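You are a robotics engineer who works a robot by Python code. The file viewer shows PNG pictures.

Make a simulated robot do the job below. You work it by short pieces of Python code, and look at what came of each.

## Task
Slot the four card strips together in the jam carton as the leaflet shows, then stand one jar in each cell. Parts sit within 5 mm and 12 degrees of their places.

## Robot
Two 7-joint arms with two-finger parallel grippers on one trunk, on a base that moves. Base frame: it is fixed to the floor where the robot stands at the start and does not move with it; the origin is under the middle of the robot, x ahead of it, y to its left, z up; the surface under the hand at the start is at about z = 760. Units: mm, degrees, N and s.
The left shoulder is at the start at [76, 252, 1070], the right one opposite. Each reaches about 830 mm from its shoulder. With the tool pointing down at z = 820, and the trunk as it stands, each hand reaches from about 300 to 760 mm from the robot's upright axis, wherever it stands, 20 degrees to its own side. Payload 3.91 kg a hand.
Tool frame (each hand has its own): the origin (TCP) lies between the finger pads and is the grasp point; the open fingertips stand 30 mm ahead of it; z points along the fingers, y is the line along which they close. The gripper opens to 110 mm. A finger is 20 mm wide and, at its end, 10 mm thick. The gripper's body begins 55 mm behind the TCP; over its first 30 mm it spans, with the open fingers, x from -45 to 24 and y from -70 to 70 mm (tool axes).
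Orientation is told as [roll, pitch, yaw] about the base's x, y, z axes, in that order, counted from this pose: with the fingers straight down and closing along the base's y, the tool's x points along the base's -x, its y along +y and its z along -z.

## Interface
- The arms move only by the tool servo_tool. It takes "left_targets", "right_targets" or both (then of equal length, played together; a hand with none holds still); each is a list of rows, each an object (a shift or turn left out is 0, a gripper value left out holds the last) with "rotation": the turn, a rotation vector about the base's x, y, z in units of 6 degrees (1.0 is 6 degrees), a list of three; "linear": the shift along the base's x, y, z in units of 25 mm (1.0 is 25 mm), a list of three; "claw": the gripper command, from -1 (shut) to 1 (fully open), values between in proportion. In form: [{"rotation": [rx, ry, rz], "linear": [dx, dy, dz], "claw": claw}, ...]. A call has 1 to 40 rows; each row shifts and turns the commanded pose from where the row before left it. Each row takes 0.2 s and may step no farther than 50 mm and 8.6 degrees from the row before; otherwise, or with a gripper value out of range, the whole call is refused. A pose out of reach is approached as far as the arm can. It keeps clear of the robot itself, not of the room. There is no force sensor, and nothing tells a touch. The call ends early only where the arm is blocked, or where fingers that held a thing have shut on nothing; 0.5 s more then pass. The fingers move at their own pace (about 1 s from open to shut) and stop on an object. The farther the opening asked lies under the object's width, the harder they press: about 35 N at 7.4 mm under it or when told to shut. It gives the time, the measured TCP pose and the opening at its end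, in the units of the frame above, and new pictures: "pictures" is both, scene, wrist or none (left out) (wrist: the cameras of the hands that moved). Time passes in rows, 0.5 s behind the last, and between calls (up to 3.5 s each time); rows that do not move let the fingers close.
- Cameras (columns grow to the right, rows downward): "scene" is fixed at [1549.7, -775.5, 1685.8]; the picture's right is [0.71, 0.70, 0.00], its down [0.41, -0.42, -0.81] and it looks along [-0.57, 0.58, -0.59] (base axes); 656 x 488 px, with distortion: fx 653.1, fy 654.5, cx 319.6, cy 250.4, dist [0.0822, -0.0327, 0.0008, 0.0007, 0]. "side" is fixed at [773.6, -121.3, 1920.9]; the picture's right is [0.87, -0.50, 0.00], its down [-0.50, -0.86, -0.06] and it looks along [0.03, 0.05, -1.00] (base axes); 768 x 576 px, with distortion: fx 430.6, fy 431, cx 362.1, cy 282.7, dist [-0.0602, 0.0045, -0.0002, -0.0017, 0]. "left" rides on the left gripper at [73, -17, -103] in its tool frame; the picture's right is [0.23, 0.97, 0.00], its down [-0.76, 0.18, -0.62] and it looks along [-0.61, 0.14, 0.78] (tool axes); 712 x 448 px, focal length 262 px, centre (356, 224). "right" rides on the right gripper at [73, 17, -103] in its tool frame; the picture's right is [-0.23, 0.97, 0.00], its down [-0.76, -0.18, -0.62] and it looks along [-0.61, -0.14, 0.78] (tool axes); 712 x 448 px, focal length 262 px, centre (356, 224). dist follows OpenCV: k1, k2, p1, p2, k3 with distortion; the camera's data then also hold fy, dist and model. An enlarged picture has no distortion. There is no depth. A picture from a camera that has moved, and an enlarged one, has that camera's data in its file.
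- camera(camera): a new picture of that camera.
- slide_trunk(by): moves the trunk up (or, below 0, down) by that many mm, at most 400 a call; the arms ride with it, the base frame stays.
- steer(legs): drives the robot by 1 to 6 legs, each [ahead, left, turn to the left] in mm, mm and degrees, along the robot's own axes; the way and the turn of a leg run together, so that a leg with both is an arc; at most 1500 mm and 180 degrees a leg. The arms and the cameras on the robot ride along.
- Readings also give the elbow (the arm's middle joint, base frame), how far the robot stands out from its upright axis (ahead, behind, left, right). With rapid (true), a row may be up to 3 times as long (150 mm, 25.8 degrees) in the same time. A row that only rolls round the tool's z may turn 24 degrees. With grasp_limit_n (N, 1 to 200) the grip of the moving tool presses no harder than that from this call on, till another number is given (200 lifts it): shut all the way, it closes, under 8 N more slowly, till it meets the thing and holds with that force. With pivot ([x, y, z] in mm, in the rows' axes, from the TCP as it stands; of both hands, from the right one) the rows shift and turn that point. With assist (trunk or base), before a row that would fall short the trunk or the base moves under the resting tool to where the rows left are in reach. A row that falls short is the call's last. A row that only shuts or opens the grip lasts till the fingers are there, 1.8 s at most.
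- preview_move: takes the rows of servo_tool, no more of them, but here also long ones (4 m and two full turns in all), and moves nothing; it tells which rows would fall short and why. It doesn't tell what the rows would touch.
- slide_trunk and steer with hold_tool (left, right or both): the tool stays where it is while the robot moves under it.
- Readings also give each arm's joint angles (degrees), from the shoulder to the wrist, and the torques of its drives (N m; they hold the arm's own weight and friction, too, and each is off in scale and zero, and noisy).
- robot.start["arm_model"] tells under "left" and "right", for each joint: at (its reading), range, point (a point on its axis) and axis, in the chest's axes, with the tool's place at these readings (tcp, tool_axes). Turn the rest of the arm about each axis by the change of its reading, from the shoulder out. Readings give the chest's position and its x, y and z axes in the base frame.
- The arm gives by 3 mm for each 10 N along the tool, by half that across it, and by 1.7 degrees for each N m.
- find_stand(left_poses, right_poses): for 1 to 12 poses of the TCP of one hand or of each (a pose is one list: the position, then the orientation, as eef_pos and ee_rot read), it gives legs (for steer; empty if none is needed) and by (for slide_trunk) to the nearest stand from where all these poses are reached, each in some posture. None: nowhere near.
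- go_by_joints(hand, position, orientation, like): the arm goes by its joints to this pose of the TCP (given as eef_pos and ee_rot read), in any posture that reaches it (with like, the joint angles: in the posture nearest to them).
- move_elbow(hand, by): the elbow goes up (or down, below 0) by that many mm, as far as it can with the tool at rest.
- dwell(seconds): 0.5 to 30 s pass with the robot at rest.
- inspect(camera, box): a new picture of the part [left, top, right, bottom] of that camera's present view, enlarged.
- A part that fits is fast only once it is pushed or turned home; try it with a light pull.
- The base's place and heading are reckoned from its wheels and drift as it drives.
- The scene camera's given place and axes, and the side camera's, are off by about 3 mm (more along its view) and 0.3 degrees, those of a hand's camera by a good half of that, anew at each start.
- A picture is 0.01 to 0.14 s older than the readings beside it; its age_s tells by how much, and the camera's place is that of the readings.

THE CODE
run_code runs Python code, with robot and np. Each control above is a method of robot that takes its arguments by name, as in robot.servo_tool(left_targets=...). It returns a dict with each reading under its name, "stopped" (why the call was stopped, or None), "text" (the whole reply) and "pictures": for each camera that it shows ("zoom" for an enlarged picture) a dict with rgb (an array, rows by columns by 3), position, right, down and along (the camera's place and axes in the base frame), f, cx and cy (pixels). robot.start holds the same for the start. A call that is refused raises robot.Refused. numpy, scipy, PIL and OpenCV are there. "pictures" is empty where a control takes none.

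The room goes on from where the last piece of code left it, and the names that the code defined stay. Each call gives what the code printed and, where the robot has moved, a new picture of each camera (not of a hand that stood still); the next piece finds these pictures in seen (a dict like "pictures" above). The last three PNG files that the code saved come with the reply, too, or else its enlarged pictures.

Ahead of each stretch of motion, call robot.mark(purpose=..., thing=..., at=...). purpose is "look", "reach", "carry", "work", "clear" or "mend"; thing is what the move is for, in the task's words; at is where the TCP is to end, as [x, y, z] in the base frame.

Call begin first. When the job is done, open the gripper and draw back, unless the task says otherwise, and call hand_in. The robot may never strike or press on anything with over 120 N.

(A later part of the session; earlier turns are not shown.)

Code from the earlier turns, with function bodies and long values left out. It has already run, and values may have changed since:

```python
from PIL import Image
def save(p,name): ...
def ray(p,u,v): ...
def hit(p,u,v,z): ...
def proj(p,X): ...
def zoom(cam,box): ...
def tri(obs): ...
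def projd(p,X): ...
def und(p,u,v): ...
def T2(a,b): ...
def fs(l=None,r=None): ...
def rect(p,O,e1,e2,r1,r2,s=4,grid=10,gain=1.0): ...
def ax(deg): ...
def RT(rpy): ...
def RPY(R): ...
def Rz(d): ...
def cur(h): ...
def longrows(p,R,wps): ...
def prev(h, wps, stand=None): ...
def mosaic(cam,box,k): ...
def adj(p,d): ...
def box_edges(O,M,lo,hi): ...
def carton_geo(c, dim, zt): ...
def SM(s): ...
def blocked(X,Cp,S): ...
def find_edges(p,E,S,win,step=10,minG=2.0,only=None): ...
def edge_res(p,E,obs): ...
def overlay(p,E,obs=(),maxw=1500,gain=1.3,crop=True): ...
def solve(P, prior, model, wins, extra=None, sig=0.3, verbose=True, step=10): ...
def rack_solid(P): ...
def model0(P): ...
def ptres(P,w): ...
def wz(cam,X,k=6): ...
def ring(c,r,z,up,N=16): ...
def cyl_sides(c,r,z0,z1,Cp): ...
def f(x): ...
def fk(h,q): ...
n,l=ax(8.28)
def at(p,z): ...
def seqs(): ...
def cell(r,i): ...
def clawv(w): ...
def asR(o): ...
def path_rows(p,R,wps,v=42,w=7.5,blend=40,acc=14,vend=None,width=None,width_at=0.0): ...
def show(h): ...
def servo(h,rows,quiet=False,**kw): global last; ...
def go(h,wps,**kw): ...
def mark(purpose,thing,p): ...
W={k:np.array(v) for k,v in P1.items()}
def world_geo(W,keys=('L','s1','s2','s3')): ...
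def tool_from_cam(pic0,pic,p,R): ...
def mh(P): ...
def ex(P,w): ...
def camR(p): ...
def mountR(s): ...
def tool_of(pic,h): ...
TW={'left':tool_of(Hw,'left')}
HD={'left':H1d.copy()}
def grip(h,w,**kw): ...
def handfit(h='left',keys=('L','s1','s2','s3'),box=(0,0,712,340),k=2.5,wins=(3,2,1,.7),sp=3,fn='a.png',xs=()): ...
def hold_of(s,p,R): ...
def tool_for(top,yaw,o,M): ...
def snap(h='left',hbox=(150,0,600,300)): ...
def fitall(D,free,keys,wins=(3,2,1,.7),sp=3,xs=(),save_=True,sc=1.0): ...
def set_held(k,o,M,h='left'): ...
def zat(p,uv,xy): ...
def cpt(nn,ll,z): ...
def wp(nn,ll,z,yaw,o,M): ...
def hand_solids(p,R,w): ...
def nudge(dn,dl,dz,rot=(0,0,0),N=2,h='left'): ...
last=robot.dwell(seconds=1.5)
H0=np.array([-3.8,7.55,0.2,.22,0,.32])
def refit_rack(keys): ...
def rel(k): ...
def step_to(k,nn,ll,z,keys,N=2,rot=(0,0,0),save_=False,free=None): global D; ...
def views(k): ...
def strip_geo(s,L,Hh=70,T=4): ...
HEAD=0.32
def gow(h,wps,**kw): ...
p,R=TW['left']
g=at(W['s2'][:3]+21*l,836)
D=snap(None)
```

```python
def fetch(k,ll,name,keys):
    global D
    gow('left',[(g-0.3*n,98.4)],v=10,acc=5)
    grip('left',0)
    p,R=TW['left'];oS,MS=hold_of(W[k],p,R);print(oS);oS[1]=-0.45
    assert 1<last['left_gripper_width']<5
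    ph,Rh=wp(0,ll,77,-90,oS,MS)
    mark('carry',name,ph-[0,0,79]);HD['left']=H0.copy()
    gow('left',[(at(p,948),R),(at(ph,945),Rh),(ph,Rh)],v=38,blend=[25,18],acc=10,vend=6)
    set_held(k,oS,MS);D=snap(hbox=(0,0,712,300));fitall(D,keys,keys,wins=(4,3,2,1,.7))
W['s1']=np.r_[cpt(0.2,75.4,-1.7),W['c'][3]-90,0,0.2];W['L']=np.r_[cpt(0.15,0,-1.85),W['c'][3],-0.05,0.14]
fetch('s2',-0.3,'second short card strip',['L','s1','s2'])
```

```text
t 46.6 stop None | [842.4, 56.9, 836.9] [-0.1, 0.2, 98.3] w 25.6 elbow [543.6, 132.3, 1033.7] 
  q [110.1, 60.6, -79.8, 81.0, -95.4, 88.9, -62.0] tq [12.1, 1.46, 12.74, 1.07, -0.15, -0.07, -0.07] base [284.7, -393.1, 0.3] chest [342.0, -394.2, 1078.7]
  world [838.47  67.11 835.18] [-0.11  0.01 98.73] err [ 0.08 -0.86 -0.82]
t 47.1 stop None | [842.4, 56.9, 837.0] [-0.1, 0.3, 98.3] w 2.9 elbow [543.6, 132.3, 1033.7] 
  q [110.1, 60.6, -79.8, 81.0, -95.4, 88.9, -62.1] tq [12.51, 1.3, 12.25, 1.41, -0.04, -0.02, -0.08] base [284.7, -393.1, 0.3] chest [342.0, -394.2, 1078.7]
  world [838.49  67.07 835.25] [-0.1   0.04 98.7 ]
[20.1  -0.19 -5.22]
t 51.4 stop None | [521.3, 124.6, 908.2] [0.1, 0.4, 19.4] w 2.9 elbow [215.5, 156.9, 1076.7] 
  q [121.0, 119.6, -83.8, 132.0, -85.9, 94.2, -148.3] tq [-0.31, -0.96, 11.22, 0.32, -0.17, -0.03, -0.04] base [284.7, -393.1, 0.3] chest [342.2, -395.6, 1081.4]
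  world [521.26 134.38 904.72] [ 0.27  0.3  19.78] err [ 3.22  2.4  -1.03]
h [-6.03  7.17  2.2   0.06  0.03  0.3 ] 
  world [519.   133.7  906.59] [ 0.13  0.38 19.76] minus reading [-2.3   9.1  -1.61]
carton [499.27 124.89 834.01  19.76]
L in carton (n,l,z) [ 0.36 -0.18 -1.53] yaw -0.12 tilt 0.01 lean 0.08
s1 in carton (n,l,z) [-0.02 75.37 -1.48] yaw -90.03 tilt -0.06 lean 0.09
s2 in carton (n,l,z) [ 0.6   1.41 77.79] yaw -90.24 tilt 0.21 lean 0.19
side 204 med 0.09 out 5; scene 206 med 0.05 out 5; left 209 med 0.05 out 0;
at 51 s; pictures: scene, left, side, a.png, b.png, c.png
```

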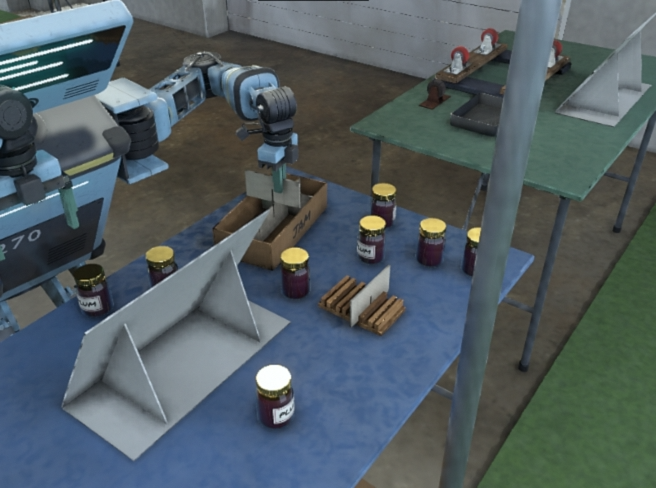

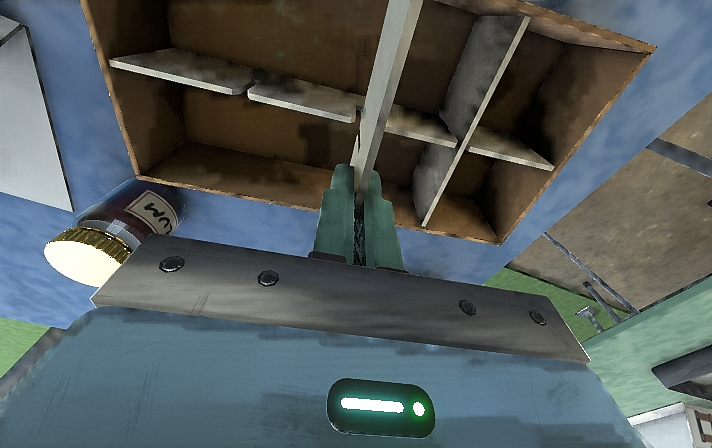

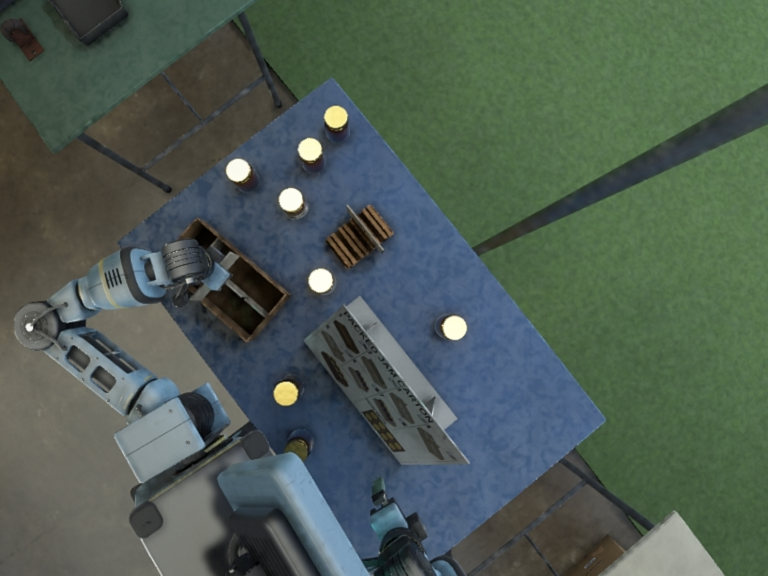

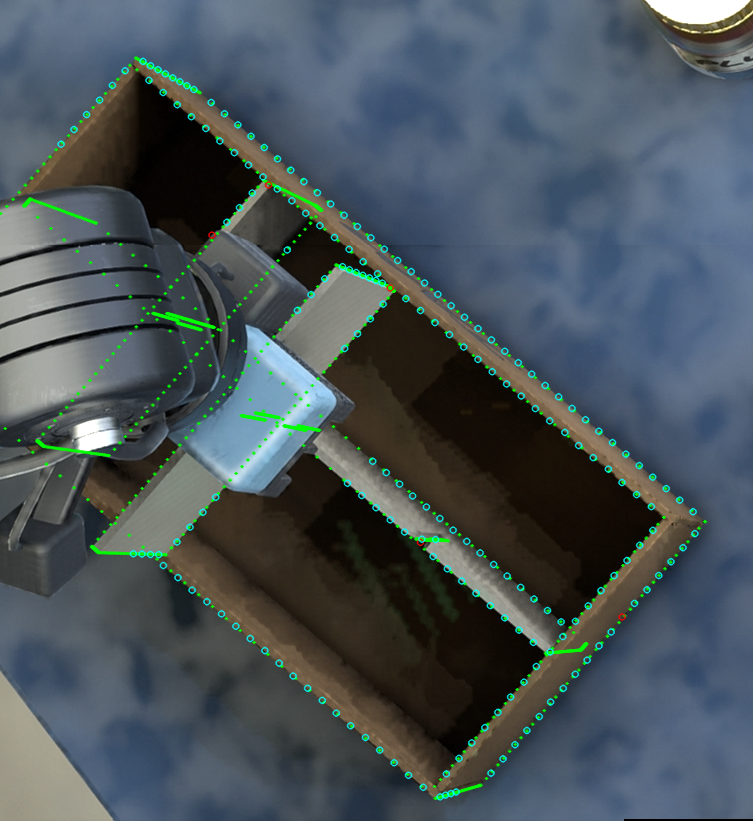

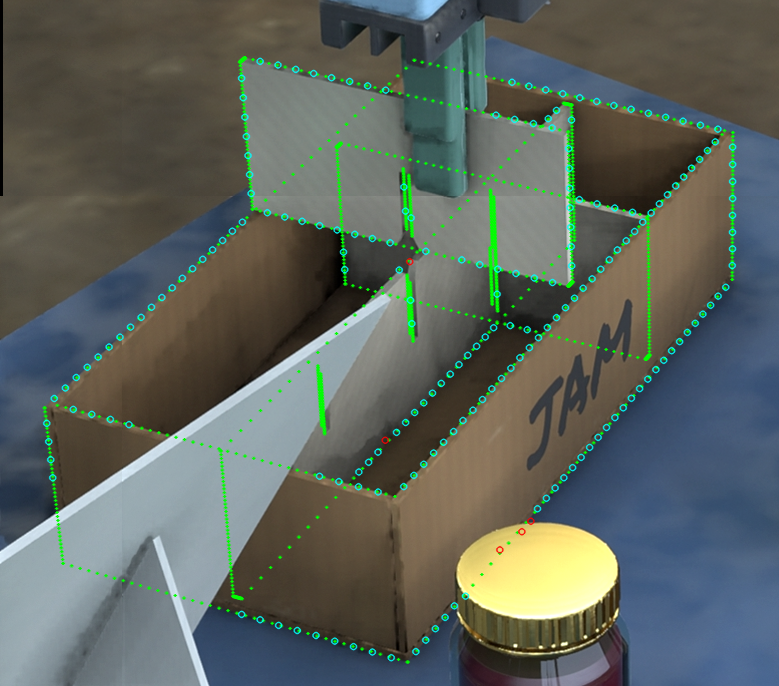

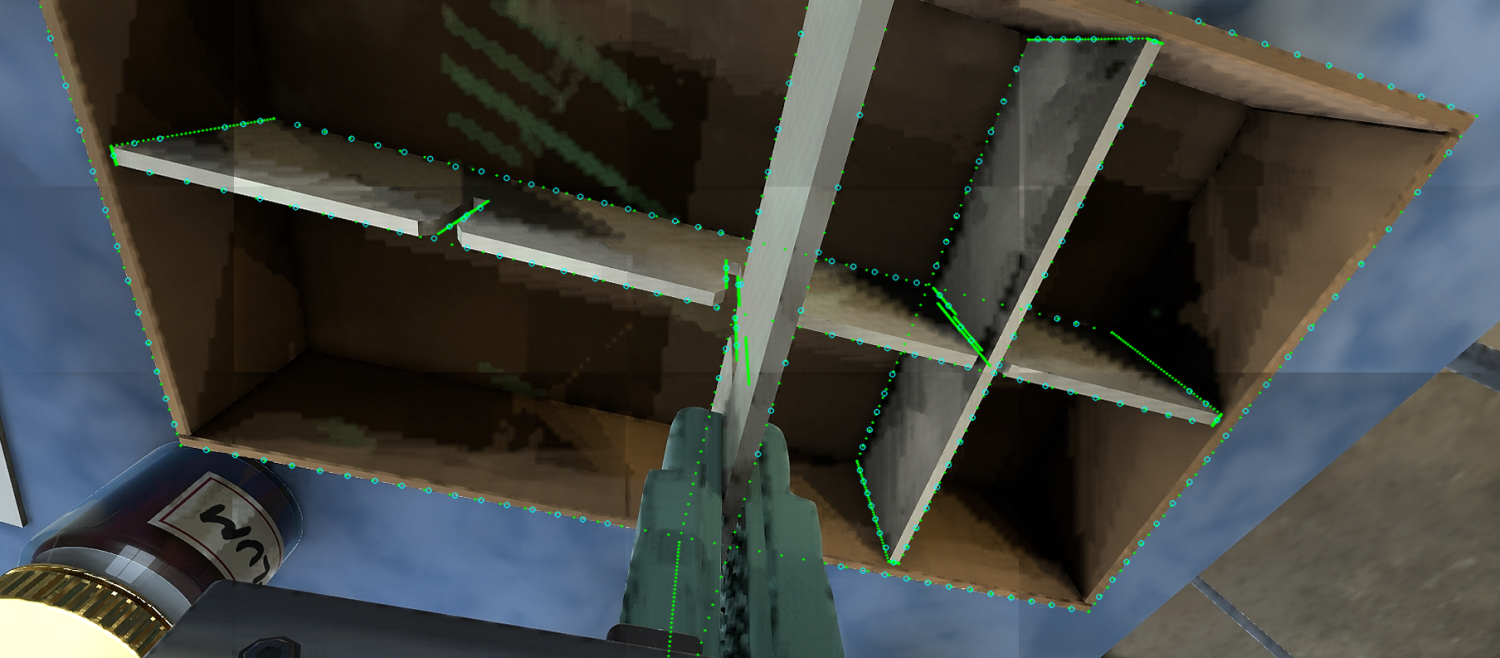

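```python
def rotfix(k): return (-W[k][5]+0.1,W[k][4],W['c'][3]-90-W[k][3])
def bottom(k): return Rz(-W['c'][3])@(W[k][:3]+SM(W[k])@[0,0,-69.8]-W['c'][:3])
K=['L','s1','s2']
mark('work','second short card strip',TW['left'][0]-[0,0,79.5])
step_to('s2',0,-0.5,72,K,N=2,rot=rotfix('s2'));b=bottom('s2');print('bottom',b)
assert abs(b[0])<0.7 and abs(b[1]+0.45)<1.2
step_to('s2',-0.1,-0.5,60,K,N=3);b=bottom('s2');print('bottom',b)
views('s2')
assert abs(rel('s2')[2]-60)<1 and abs(W['s2'][4])<0.7
step_to('s2',-0.1,-0.5,25,K,N=5);b=bottom('s2');print('bottom',b)
views('s2')
```

```text
nudge [-0.6  -1.91 -5.79]
t 52.1 stop None | [519.5, 122.9, 901.7] [0.0, 0.3, 19.5] w 2.9 elbow [217.7, 160.9, 1074.2] 
  q [120.6, 119.8, -84.6, 132.6, -86.5, 93.1, -148.0] tq [-0.47, 0.07, 10.96, 0.88, -0.13, -0.07, -0.03] base [284.7, -393.1, 0.3] chest [342.2, -395.6, 1081.4]
h [-4.34  8.5   2.03  0.06  0.03  0.18] 
  world [518.8  131.69 901.51] [ 0.13  0.3  19.78] minus reading [-0.7   8.79 -0.19]
carton [499.27 124.88 834.02  19.76]
L in carton (n,l,z) [ 0.34 -0.24 -1.54] yaw -0.10 tilt 0.01 lean 0.07
s1 in carton (n,l,z) [-0.07 75.37 -1.53] yaw -90.02 tilt -0.01 lean 0.10
s2 in carton (n,l,z) [-0.18 -0.44 72.82] yaw -90.29 tilt 0.29 lean 0.18
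side 204 med 0.10 out 3; scene 214 med 0.04 out 4; left 207 med 0.06 out 2; 
bottom [ 0.18 -0.23  3.02]
nudge [  0.08  -0.06 -12.82]
t 53.1 stop None | [522.6, 121.4, 888.5] [0.0, 0.3, 19.5] w 2.9 elbow [217.5, 159.9, 1072.1] 
  q [120.9, 119.9, -87.1, 132.8, -88.2, 91.4, -147.9] tq [-0.53, -0.33, 10.61, 0.36, -0.24, -0.06, -0.04] base [284.7, -393.1, 0.3] chest [342.4, -394.6, 1079.3]
h [-4.88  8.04  0.71  0.04 -0.12  0.23] 
  world [518.8  131.06 887.52] [ 0.08  0.35 19.81] minus reading [-3.8   9.66 -0.98]
carton [499.27 124.9  834.03  19.76]
L in carton (n,l,z) [ 0.34 -0.15 -1.52] yaw -0.10 tilt -0.01 lean 0.08
s1 in carton (n,l,z) [-0.03 75.4  -1.51] yaw -90.02 tilt -0.07 lean 0.06
s2 in carton (n,l,z) [-0.45 -0.96 58.47] yaw -90.20 tilt 0.20 lean 0.17
side 210 med 0.09 out 6; scene 211 med 0.05 out 6; left 206 med 0.04 out 1; 
bottom [ -0.2   -0.76 -11.33]
Traceback (most recent call last):
  File "code39", line 10, in <module>
    assert abs(rel('s2')[2]-60)<1 and abs(W['s2'][4])<0.7
           ^^^^^^^^^^^^^^^^^^^^^^^^^^^^^^^^^^^^^^^^^^^^^^
AssertionError
at 53 s; pictures: scene, left, side, a.png
```

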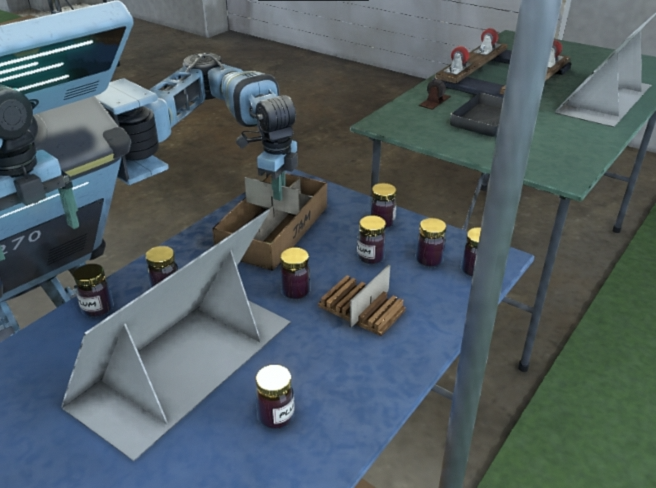

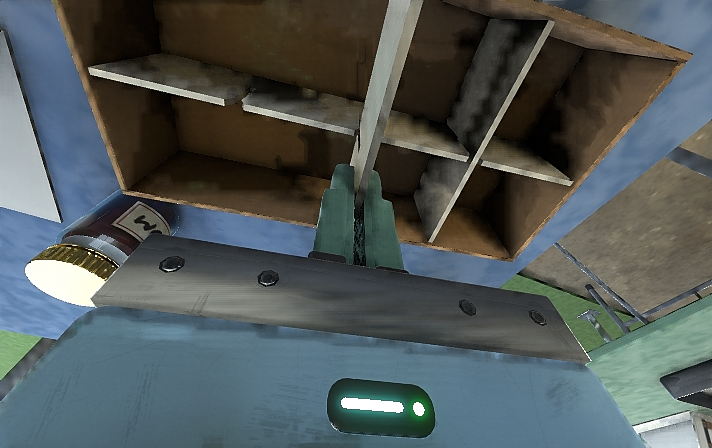

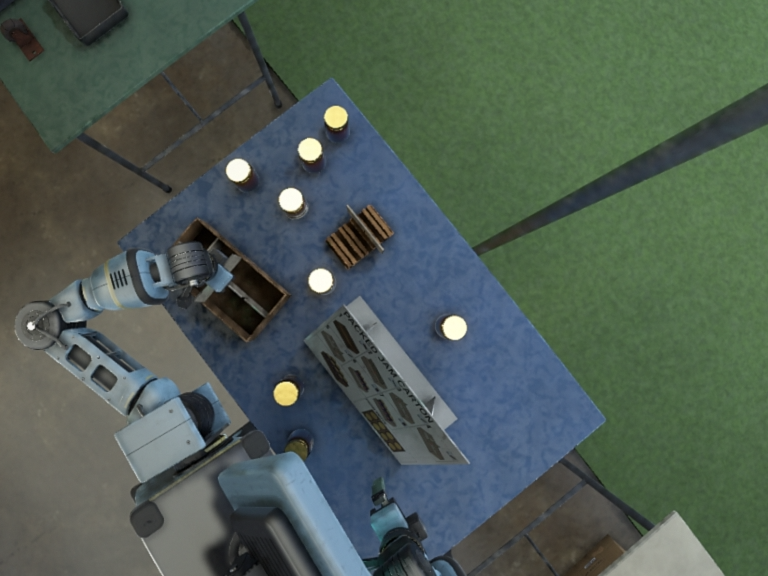

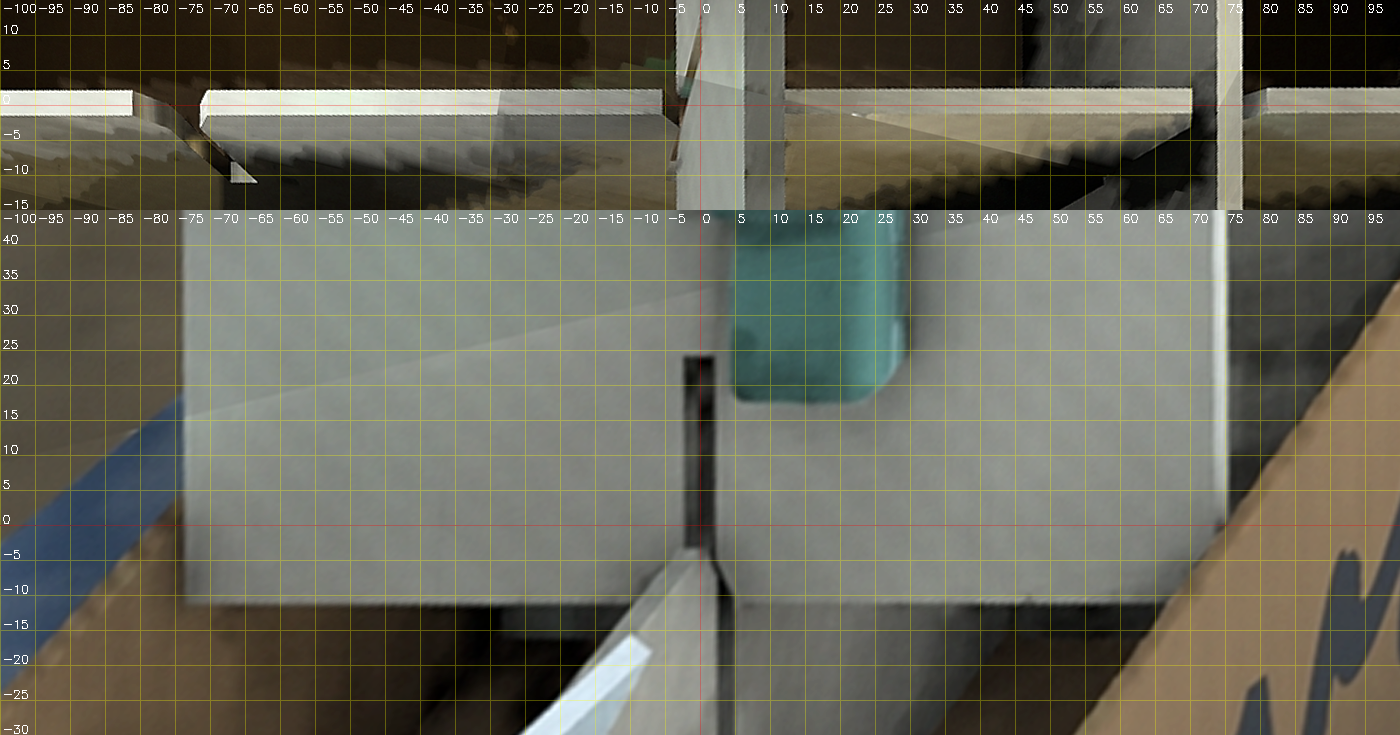

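```python
step_to('s2',-0.1,-0.5,22,K,N=5);b=bottom('s2');print('bottom',b)
assert rel('s2')[2]<24 and abs(W['s2'][4])<0.7
def home(k,ll,K):
    global D
    r=rel(k);nudge(-0.1-r[0],ll-r[1],-1.7-r[2]-2.0,N=4);W[k][:3]=cpt(0,ll,-1.6);HD['left']=H0.copy()
    D=snap(hbox=(0,0,712,290));fitall(D,K,K,wins=(2.5,1.5,1,.7),save_=False,sp=1.5)
    views(k);Image.fromarray(D['scene']['rgb']).save('b.png')
home('s2',-0.45,K)
```

```text
nudge [  0.35   0.46 -36.47]
t 54.6 stop None | [522.3, 121.8, 852.7] [0.0, 0.4, 19.5] w 2.9 elbow [218.2, 162.1, 1073.2] 
  q [118.2, 119.5, -93.0, 132.6, -92.8, 84.5, -147.7] tq [-0.29, 0.4, 10.61, 1.03, -0.2, -0.09, -0.07] base [284.7, -393.1, 0.3] chest [342.4, -394.7, 1079.3]
h [-5.04  6.97 -0.43  0.05 -0.07  0.35] 
  world [518.49 130.9  850.79] [ 0.06  0.33 19.93] minus reading [-3.81  9.1  -1.91]
carton [499.27 124.93 834.03  19.76]
L in carton (n,l,z) [ 0.11 -0.38 -1.82] yaw -0.03 tilt -0.09 lean 0.10
s1 in carton (n,l,z) [-0.55 75.48 -1.67] yaw -89.99 tilt -0.00 lean 0.01
s2 in carton (n,l,z) [-0.25 -1.11 21.86] yaw -90.14 tilt 0.19 lean 0.25
side 210 med 0.08 out 2; scene 185 med 0.05 out 9; left 137 med 0.03 out 0; 
bottom [ -0.01  -0.81 -47.93]
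t 55.8 stop None | [521.2, 123.6, 828.0] [0.0, 0.5, 19.5] w 2.9 elbow [222.8, 161.5, 1072.0] 
  q [118.8, 118.6, -98.9, 131.4, -96.4, 80.9, -147.6] tq [-1.37, -0.38, 8.9, 1.67, -0.14, -0.24, -0.05] base [284.7, -393.1, 0.3] chest [340.5, -395.6, 1080.8]
h [-5.11  7.97  0.7  -0.06 -0.1   0.28] 
  world [518.79 132.48 827.16] [ 0.03  0.38 19.9 ] minus reading [-2.41  8.88 -0.84]
carton [499.33 124.93 834.03  19.76]
L in carton (n,l,z) [ 0.12  0.15 -1.95] yaw -0.02 tilt -0.07 lean 0.15
s1 in carton (n,l,z) [-0.52 75.43 -1.57] yaw -89.97 tilt -0.05 lean -0.00
s2 in carton (n,l,z) [ 0.73  0.25 -1.5 ] yaw -90.13 tilt 0.11 lean 0.20
side 212 med 0.08 out 9; scene 167 med 0.05 out 4; left 116 med 0.02 out 1;
at 56 s; pictures: scene, left, side, a.png, b.png
```

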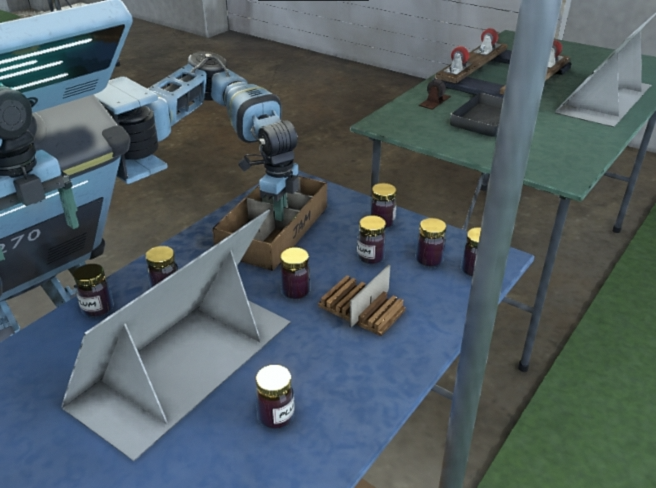

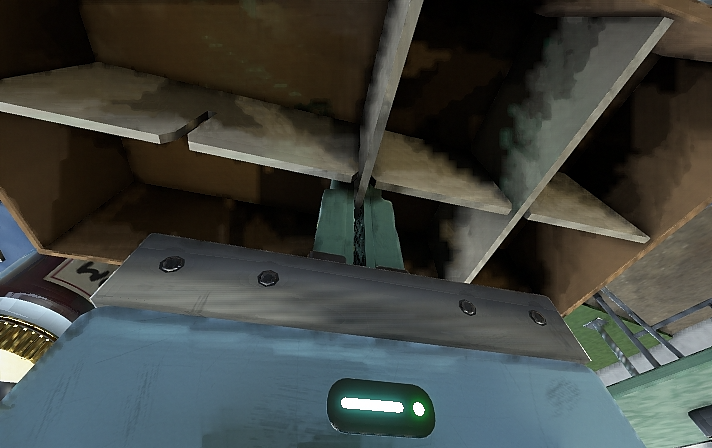

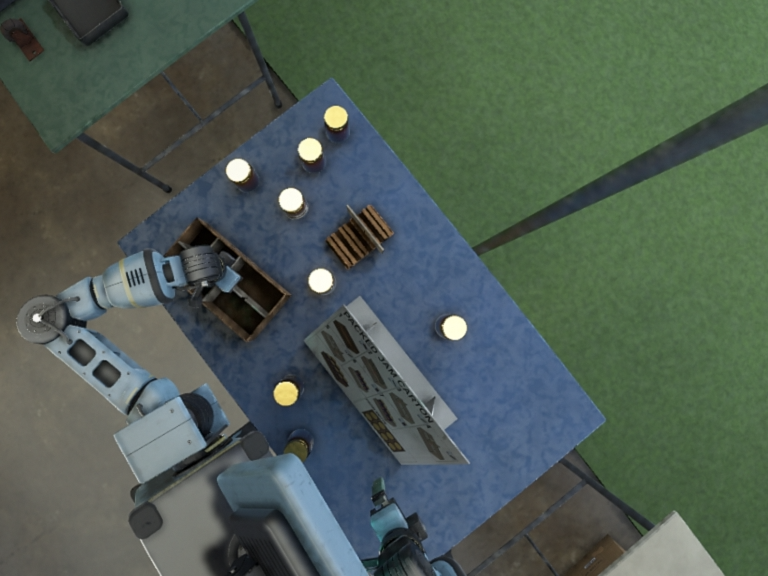

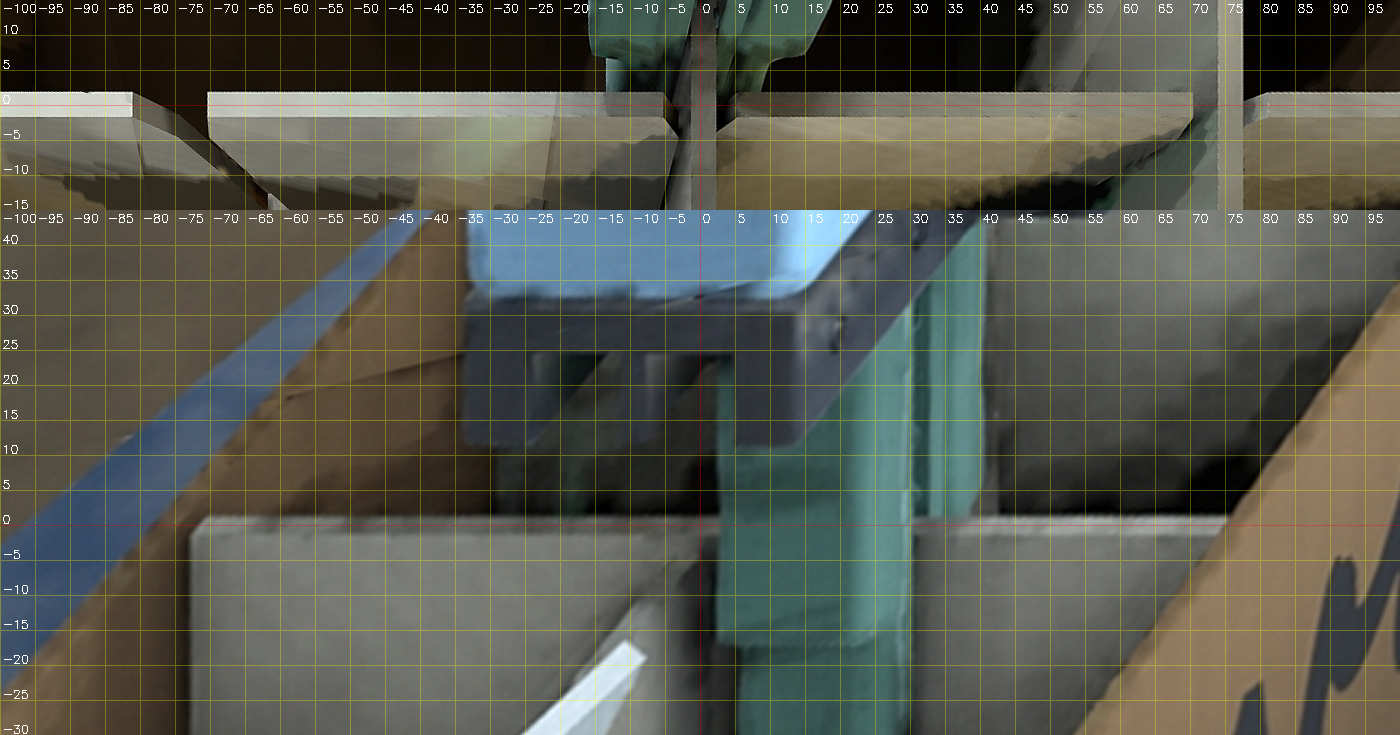

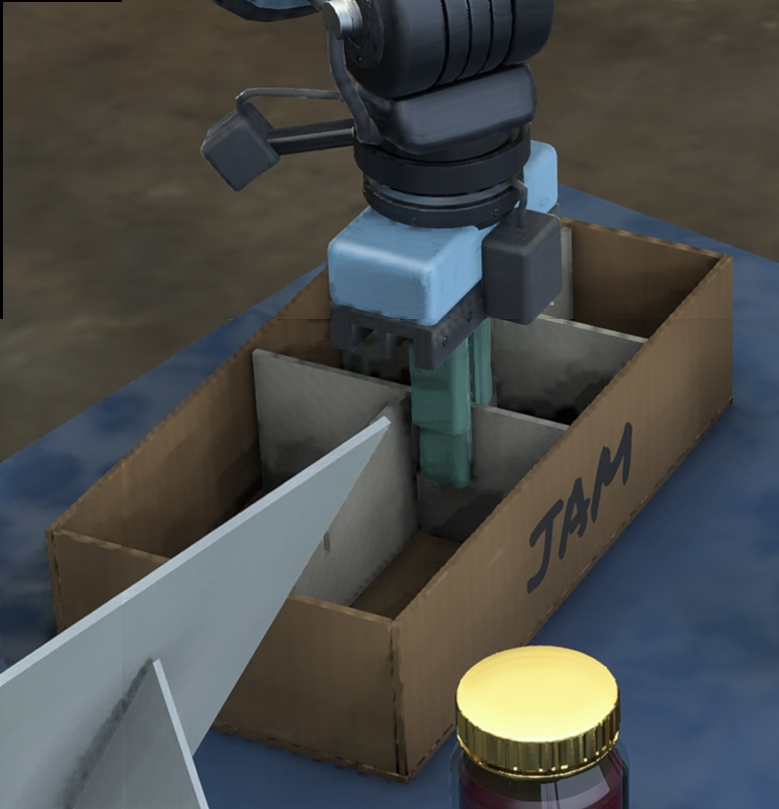

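```python
p,R=TW['left'];mark('clear','second short card strip',at(p,905))
servo('left',[{'claw':clawv(26)}],quiet=True)
refit_rack(['s3'])
g=at(W['s3'][:3]+21*l,836);HD['left']=H0.copy();TW['left']=(p-[0,0,2],R)
mark('reach','third short card strip',g)
gow('left',[(at(p,875),R),(at(p,915),R),(at(g,915),98.45),(at(g,850),98.45)],v=40,blend=[0,20,30],acc=10,vend=8)
Hp=handfit(keys=('s3',),box=(60,0,712,340)); e=TW['left'][0]-g;print(e@n,e@l)
assert abs(e@n)<4
K=['L','s1','s2','s3']
fetch('s3',-75.9,'third short card strip',K)
```

```text
s3 [881.2   53.14 840.35   8.39  -0.02  -0.09] moved [ 0.27  0.4  -0.28]
t 60.5 stop None | [881.5, 63.0, 851.6] [0.2, 0.2, 98.1] w 25.7 elbow [577.6, 109.7, 1044.1] 
  q [114.5, 53.7, -82.2, 68.1, -94.5, 90.1, -68.1] tq [14.18, 0.21, 11.37, 1.67, -0.19, -0.09, 0.01] base [284.7, -393.1, 0.3] chest [341.4, -394.9, 1079.0]
  world [877.92  74.26 849.71] [ 0.1  -0.11 98.46] err [-0.26  0.34 -0.29]
h [-5.82  7.84 -0.7   0.35 -0.33  0.25] +- [0.16 0.85 0.6  0.15 0.09 0.1 ]
left 40 med 0.03 out 3; 
  world [876.59  74.83 848.82] [-0.24 -0.19 98.39] minus reading [-4.91 11.83 -2.78]
-1.4344969737436337 1.1237541836485487
t 61.6 stop None | [883.2, 63.7, 839.4] [0.1, 0.2, 98.1] w 25.7 elbow [577.2, 106.4, 1041.0] 
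  q [114.3, 53.3, -84.5, 67.5, -93.7, 87.9, -68.1] tq [13.67, -0.28, 11.7, 0.63, -0.14, -0.16, -0.05] base [284.7, -393.1, 0.3] chest [341.7, -394.4, 1079.5]
  world [876.81  73.44 836.88] [-0.2  -0.08 98.35] err [-1.07 -0.44  0.88]
t 62.4 stop None | [883.4, 63.6, 839.3] [0.1, 0.2, 98.1] w 2.7 elbow [577.2, 106.4, 1041.0] 
  q [114.3, 53.2, -84.5, 67.5, -93.7, 87.9, -68.1] tq [13.95, 0.45, 11.63, 1.07, -0.14, 0.05, -0.02] base [284.7, -393.1, 0.3] chest [341.7, -394.5, 1079.5]
  world [876.92  73.34 836.78] [-0.21 -0.07 98.34]
[20.6  -1.31 -3.59]
t 66.8 stop None | [549.4, 51.4, 908.9] [0.4, 0.3, 19.7] w 2.7 elbow [270.3, 179.1, 1069.1] 
  q [122.6, 109.6, -83.7, 140.3, -84.8, 95.2, -129.8] tq [1.17, -0.64, 9.9, 0.07, -0.11, 0.08, -0.02] base [284.7, -393.1, 0.3] chest [341.8, -394.4, 1079.3]
  world [547.29  59.3  908.  ] [ 0.64  0.33 20.05] err [ 3.05 -1.56  0.53]
h [-5.03  8.56 -0.41  0.05 -0.1   0.28] 
  world [546.28  59.96 907.38] [ 0.44  0.29 20.01] minus reading [-3.12  8.56 -1.52]
carton [499.31 124.9  834.03  19.76]
L in carton (n,l,z) [ 0.31 -0.01 -1.56] yaw -0.03 tilt -0.02 lean 0.11
s1 in carton (n,l,z) [ 0.07 75.42 -1.6 ] yaw -89.93 tilt -0.13 lean 0.13
s2 in carton (n,l,z) [ 0.73  0.48 -1.72] yaw -90.11 tilt 0.02 lean 0.12
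s3 in carton (n,l,z) [  2.63 -77.25  76.33] yaw -90.09 tilt -0.00 lean 0.49
side 212 med 0.08 out 5; scene 212 med 0.06 out 5; left 235 med 0.06 out 0;
at 67 s; pictures: scene, left, side, a.png, b.png, c.png
```

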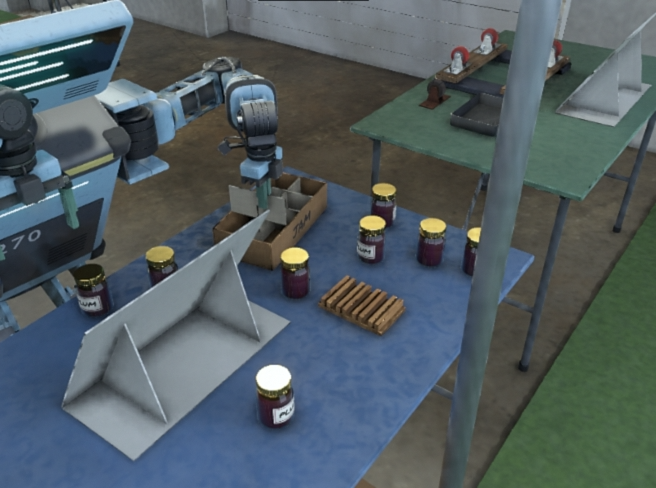

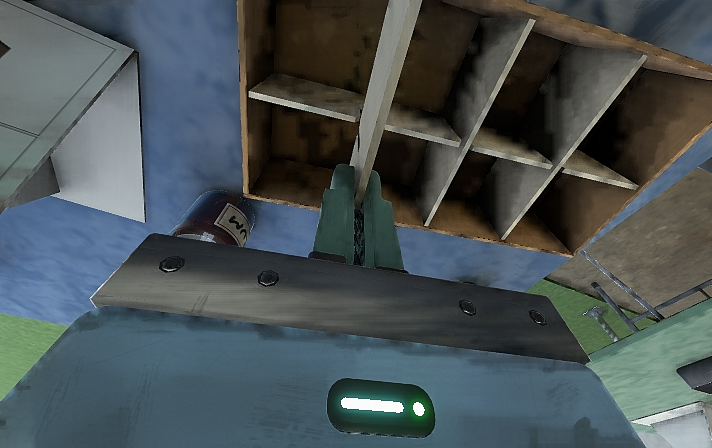

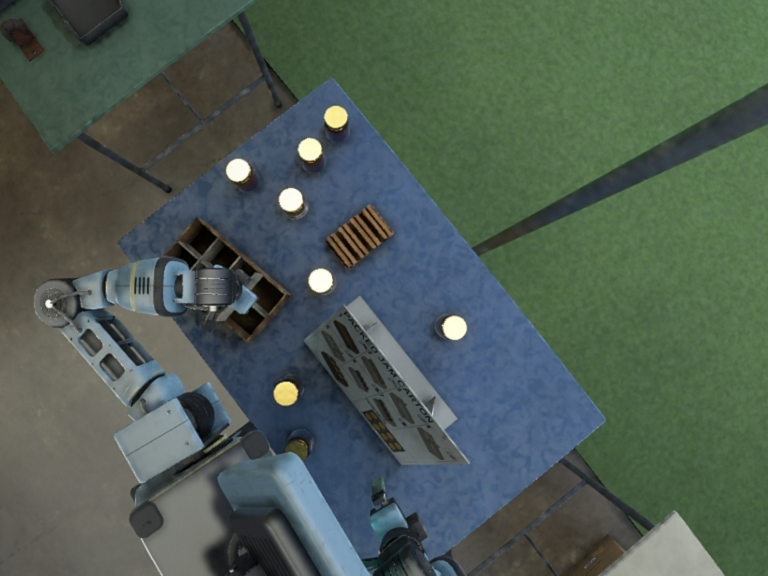

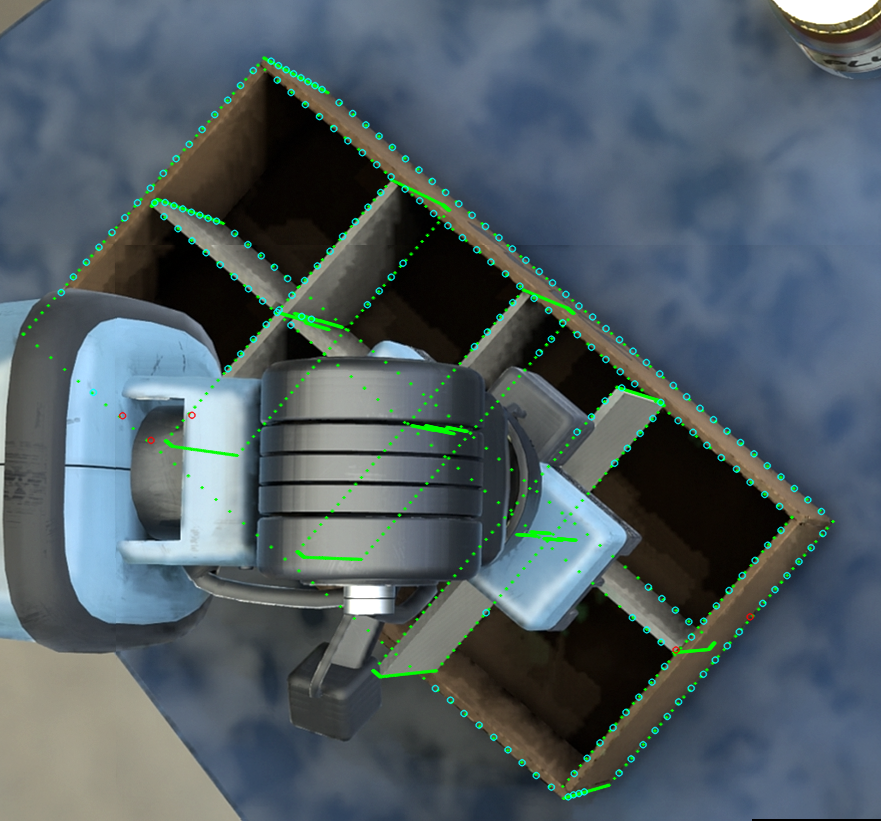

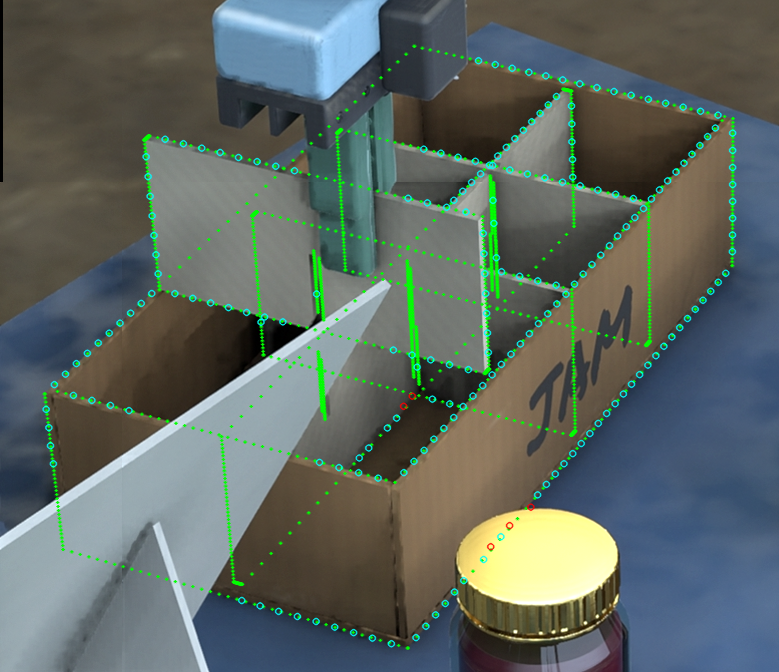

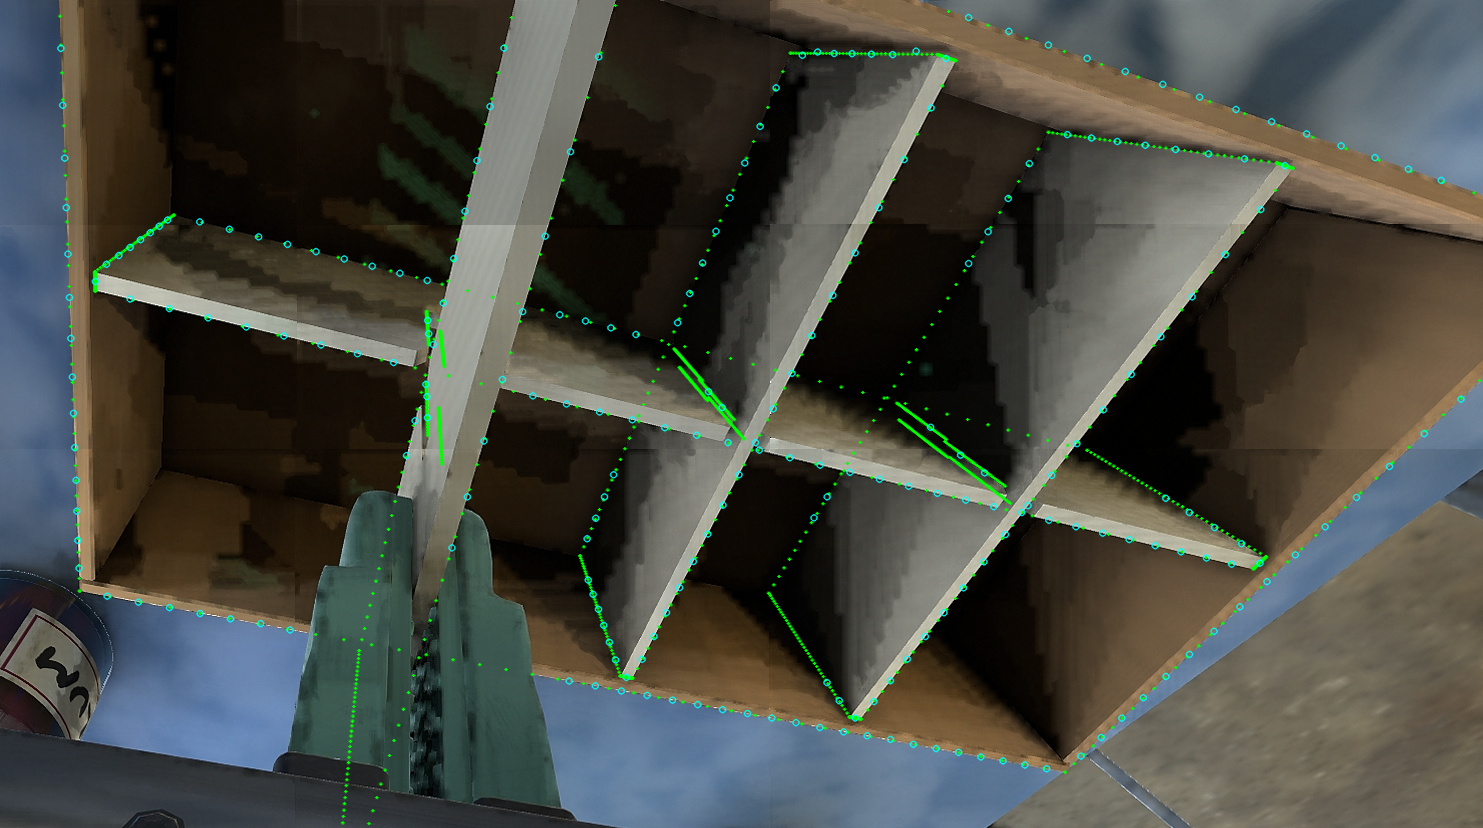

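```python
mark('work','third short card strip',TW['left'][0]-[0,0,78])
step_to('s3',0,-76.0,72.3,K,N=2,rot=rotfix('s3'));b=bottom('s3');print('bottom',b)
assert abs(b[0])<0.7 and abs(b[1]+75.9)<1.3
step_to('s3',-0.1-(b[0]-rel('s3')[0]),-75.9-(b[1]-rel('s3')[1]),60,K,N=3);b=bottom('s3');print('bottom',b)
views('s3')
```

```text
nudge [-2.63  1.25 -4.03]
t 67.5 stop None | [546.3, 50.6, 904.9] [-0.1, 0.1, 19.6] w 2.7 elbow [270.5, 179.5, 1068.6] 
  q [122.3, 110.6, -84.3, 140.8, -85.3, 94.0, -130.3] tq [0.99, -0.77, 9.69, 0.69, -0.11, -0.05, -0.07] base [284.7, -393.1, 0.3] chest [341.6, -394.4, 1079.3]
h [-4.69  7.65  1.49  0.   -0.02  0.41] 
  world [544.73  60.11 903.9 ] [-0.    0.09 20.01] minus reading [-1.57  9.51 -1.  ]
carton [499.31 124.9  834.03  19.76]
L in carton (n,l,z) [ 0.3   0.01 -1.55] yaw -0.03 tilt -0.04 lean 0.11
s1 in carton (n,l,z) [ 0.05 75.46 -1.63] yaw -89.97 tilt -0.09 lean 0.12
s2 in carton (n,l,z) [ 0.79  0.46 -1.66] yaw -90.07 tilt -0.07 lean 0.11
s3 in carton (n,l,z) [  0.87 -76.54  72.71] yaw -90.07 tilt 0.17 lean 0.02
side 223 med 0.08 out 7; scene 210 med 0.05 out 3; left 233 med 0.05 out 0; 
bottom [  1.07 -76.51   2.91]
Traceback (most recent call last):
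  File "code42", line 4, in <module>
    assert abs(b[0])<0.7 and abs(b[1]+75.9)<1.3
           ^^^^^^^^^^^^^^^^^^^^^^^^^^^^^^^^^^^^
AssertionError
at 68 s; pictures: scene, left, side, 731_zoom.png, 732_zoom.png, 733_zoom.png
```

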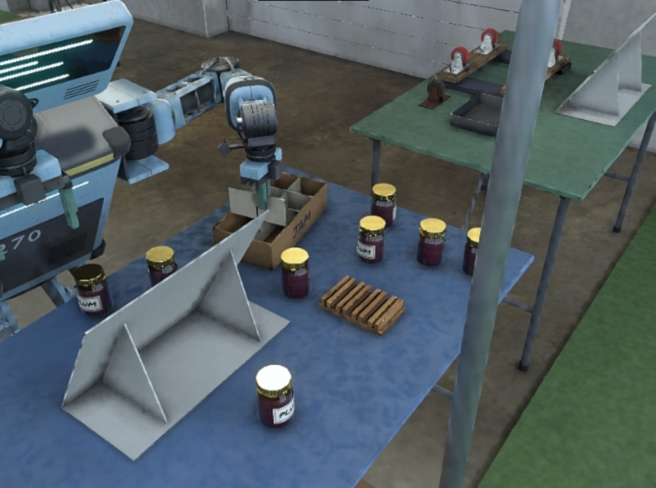

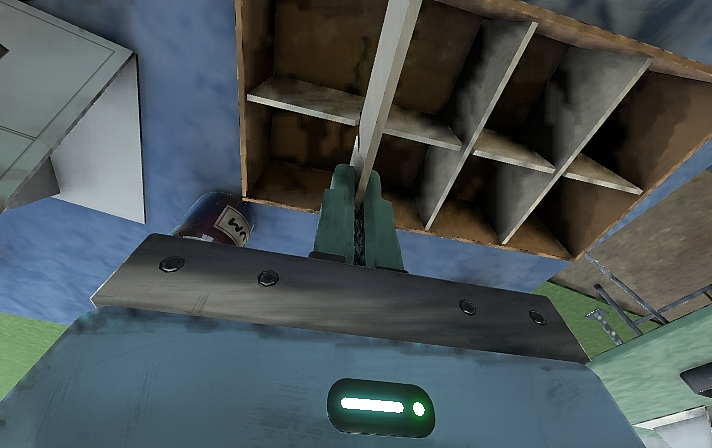

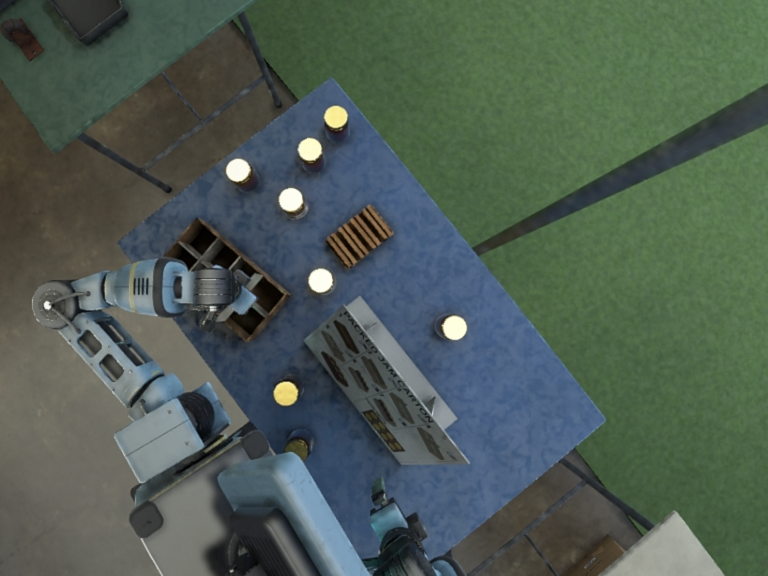

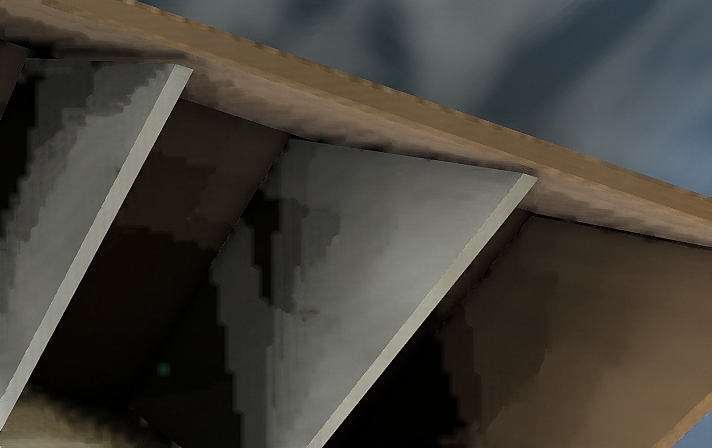

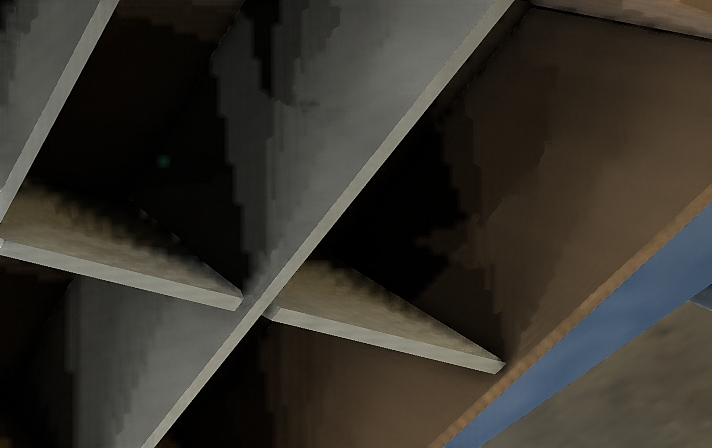

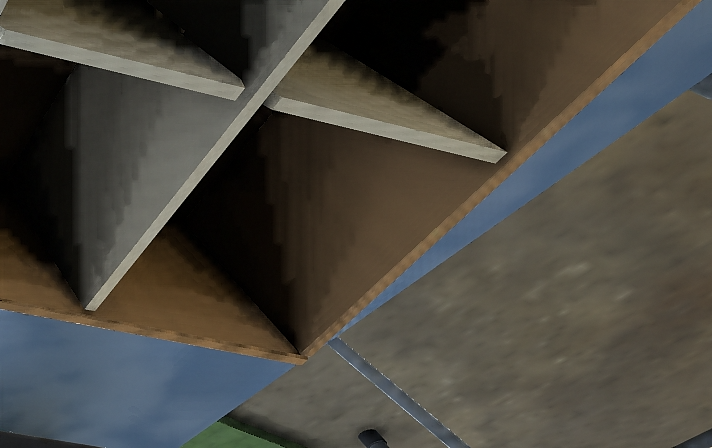

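```python
step_to('s3',-0.25,-75.9,71.0,K,N=1);b=bottom('s3');print('bottom',b)
views('s3')
assert abs(b[0])<0.7 and abs(b[1]+75.9)<1.3
step_to('s3',-0.1-(b[0]-rel('s3')[0]),-75.9-(b[1]-rel('s3')[1]),60,K,N=3);b=bottom('s3');print('bottom',b)
views('s3')
assert rel('s3')[2]<61.3 and abs(W['s3'][4])<0.7
step_to('s3',-0.1,-75.9,22,K,N=5);b=bottom('s3');print('bottom',b)
assert rel('s3')[2]<24 and abs(W['s3'][4])<0.7
home('s3',-76.0,K)
```

```text
nudge [-1.12  0.64 -1.71]
t 68.0 stop None | [546.6, 51.9, 902.2] [-0.1, 0.1, 19.6] w 2.7 elbow [267.8, 177.8, 1071.7] 
  q [122.1, 110.8, -84.6, 140.8, -85.6, 93.6, -130.6] tq [1.37, -0.2, 9.86, 0.7, -0.16, 0.04, -0.04] base [284.7, -393.1, 0.3] chest [341.7, -394.4, 1079.3]
h [-3.94  8.57  0.07  0.04  0.05  0.32] 
  world [543.75  60.74 901.74] [-0.02  0.05 20.03] minus reading [-2.85  8.84 -0.46]
carton [499.31 124.9  834.03  19.76]
L in carton (n,l,z) [ 0.31  0.01 -1.52] yaw -0.02 tilt -0.05 lean 0.08
s1 in carton (n,l,z) [ 0.06 75.45 -1.63] yaw -89.94 tilt -0.09 lean 0.12
s2 in carton (n,l,z) [ 0.84  0.47 -1.75] yaw -90.07 tilt 0.02 lean 0.15
s3 in carton (n,l,z) [  0.35 -75.68  70.9 ] yaw -90.06 tilt 0.16 lean 0.01
side 223 med 0.09 out 4; scene 207 med 0.05 out 3; left 236 med 0.05 out 0; 
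bottom [  0.54 -75.66   1.1 ]
nudge [ -0.64  -0.24 -10.9 ]
t 69.1 stop None | [544.9, 51.8, 892.5] [-0.1, 0.1, 19.6] w 2.7 elbow [265.7, 180.5, 1073.9] 
  q [121.0, 111.2, -86.2, 141.1, -87.4, 91.7, -130.7] tq [0.71, -0.88, 9.75, 0.88, -0.22, -0.04, -0.01] base [284.7, -393.1, 0.3] chest [341.7, -394.4, 1079.3]
h [-4.94  8.05 -0.17 -0.   -0.    0.4 ] 
  world [542.64  61.21 891.08] [-0.04  0.06 20.05] minus reading [-2.26  9.41 -1.42]
carton [499.3  124.91 834.03  19.76]
L in carton (n,l,z) [ 0.33  0.03 -1.5 ] yaw -0.01 tilt -0.06 lean 0.08
s1 in carton (n,l,z) [ 0.07 75.42 -1.6 ] yaw -89.94 tilt -0.11 lean 0.11
s2 in carton (n,l,z) [-0.85  0.19 -1.25] yaw -89.99 tilt -0.23 lean 0.19
s3 in carton (n,l,z) [ -0.55 -74.88  60.12] yaw -90.05 tilt 0.13 lean 0.02
side 225 med 0.09 out 5; scene 209 med 0.05 out 6; left 228 med 0.05 out 5; 
bottom [ -0.39 -74.85  -9.68]
nudge [  0.45  -1.02 -38.12]
t 70.3 stop None | [546.7, 50.0, 854.6] [0.0, 0.2, 19.6] w 2.7 elbow [270.3, 181.1, 1074.1] 
  q [118.5, 110.6, -93.0, 141.0, -93.9, 85.3, -130.2] tq [0.84, -0.24, 10.0, 1.38, -0.13, -0.05, -0.01] base [284.7, -393.1, 0.3] chest [343.3, -394.2, 1078.8]
h [-4.93  7.94  2.86  0.04 -0.1   0.33] 
  world [543.59  59.77 854.84] [ 0.02  0.2  20.01] minus reading [-3.11  9.77  0.24]
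carton [499.21 124.86 834.03  19.72]
L in carton (n,l,z) [ 0.22 -0.68 -1.69] yaw -0.02 tilt -0.03 lean 0.12
s1 in carton (n,l,z) [-0.15 75.32 -1.6 ] yaw -89.89 tilt -0.18 lean 0.22
s2 in carton (n,l,z) [-1.1  -1.06 -1.46] yaw -90.16 tilt -0.06 lean 1.12
s3 in carton (n,l,z) [  0.42 -76.58  24.4 ] yaw -90.00 tilt 0.06 lean 0.14
side 221 med 0.08 out 10; scene 193 med 0.06 out 6; left 152 med 0.03 out 2; 
bottom [  0.48 -76.41 -45.4 ]
Traceback (most recent call last):
  File "code43", line 9, in <module>
    assert rel('s3')[2]<24 and abs(W['s3'][4])<0.7
           ^^^^^^^^^^^^^^^^^^^^^^^^^^^^^^^^^^^^^^^
AssertionError
at 70 s; pictures: scene, left, side, a.png
```

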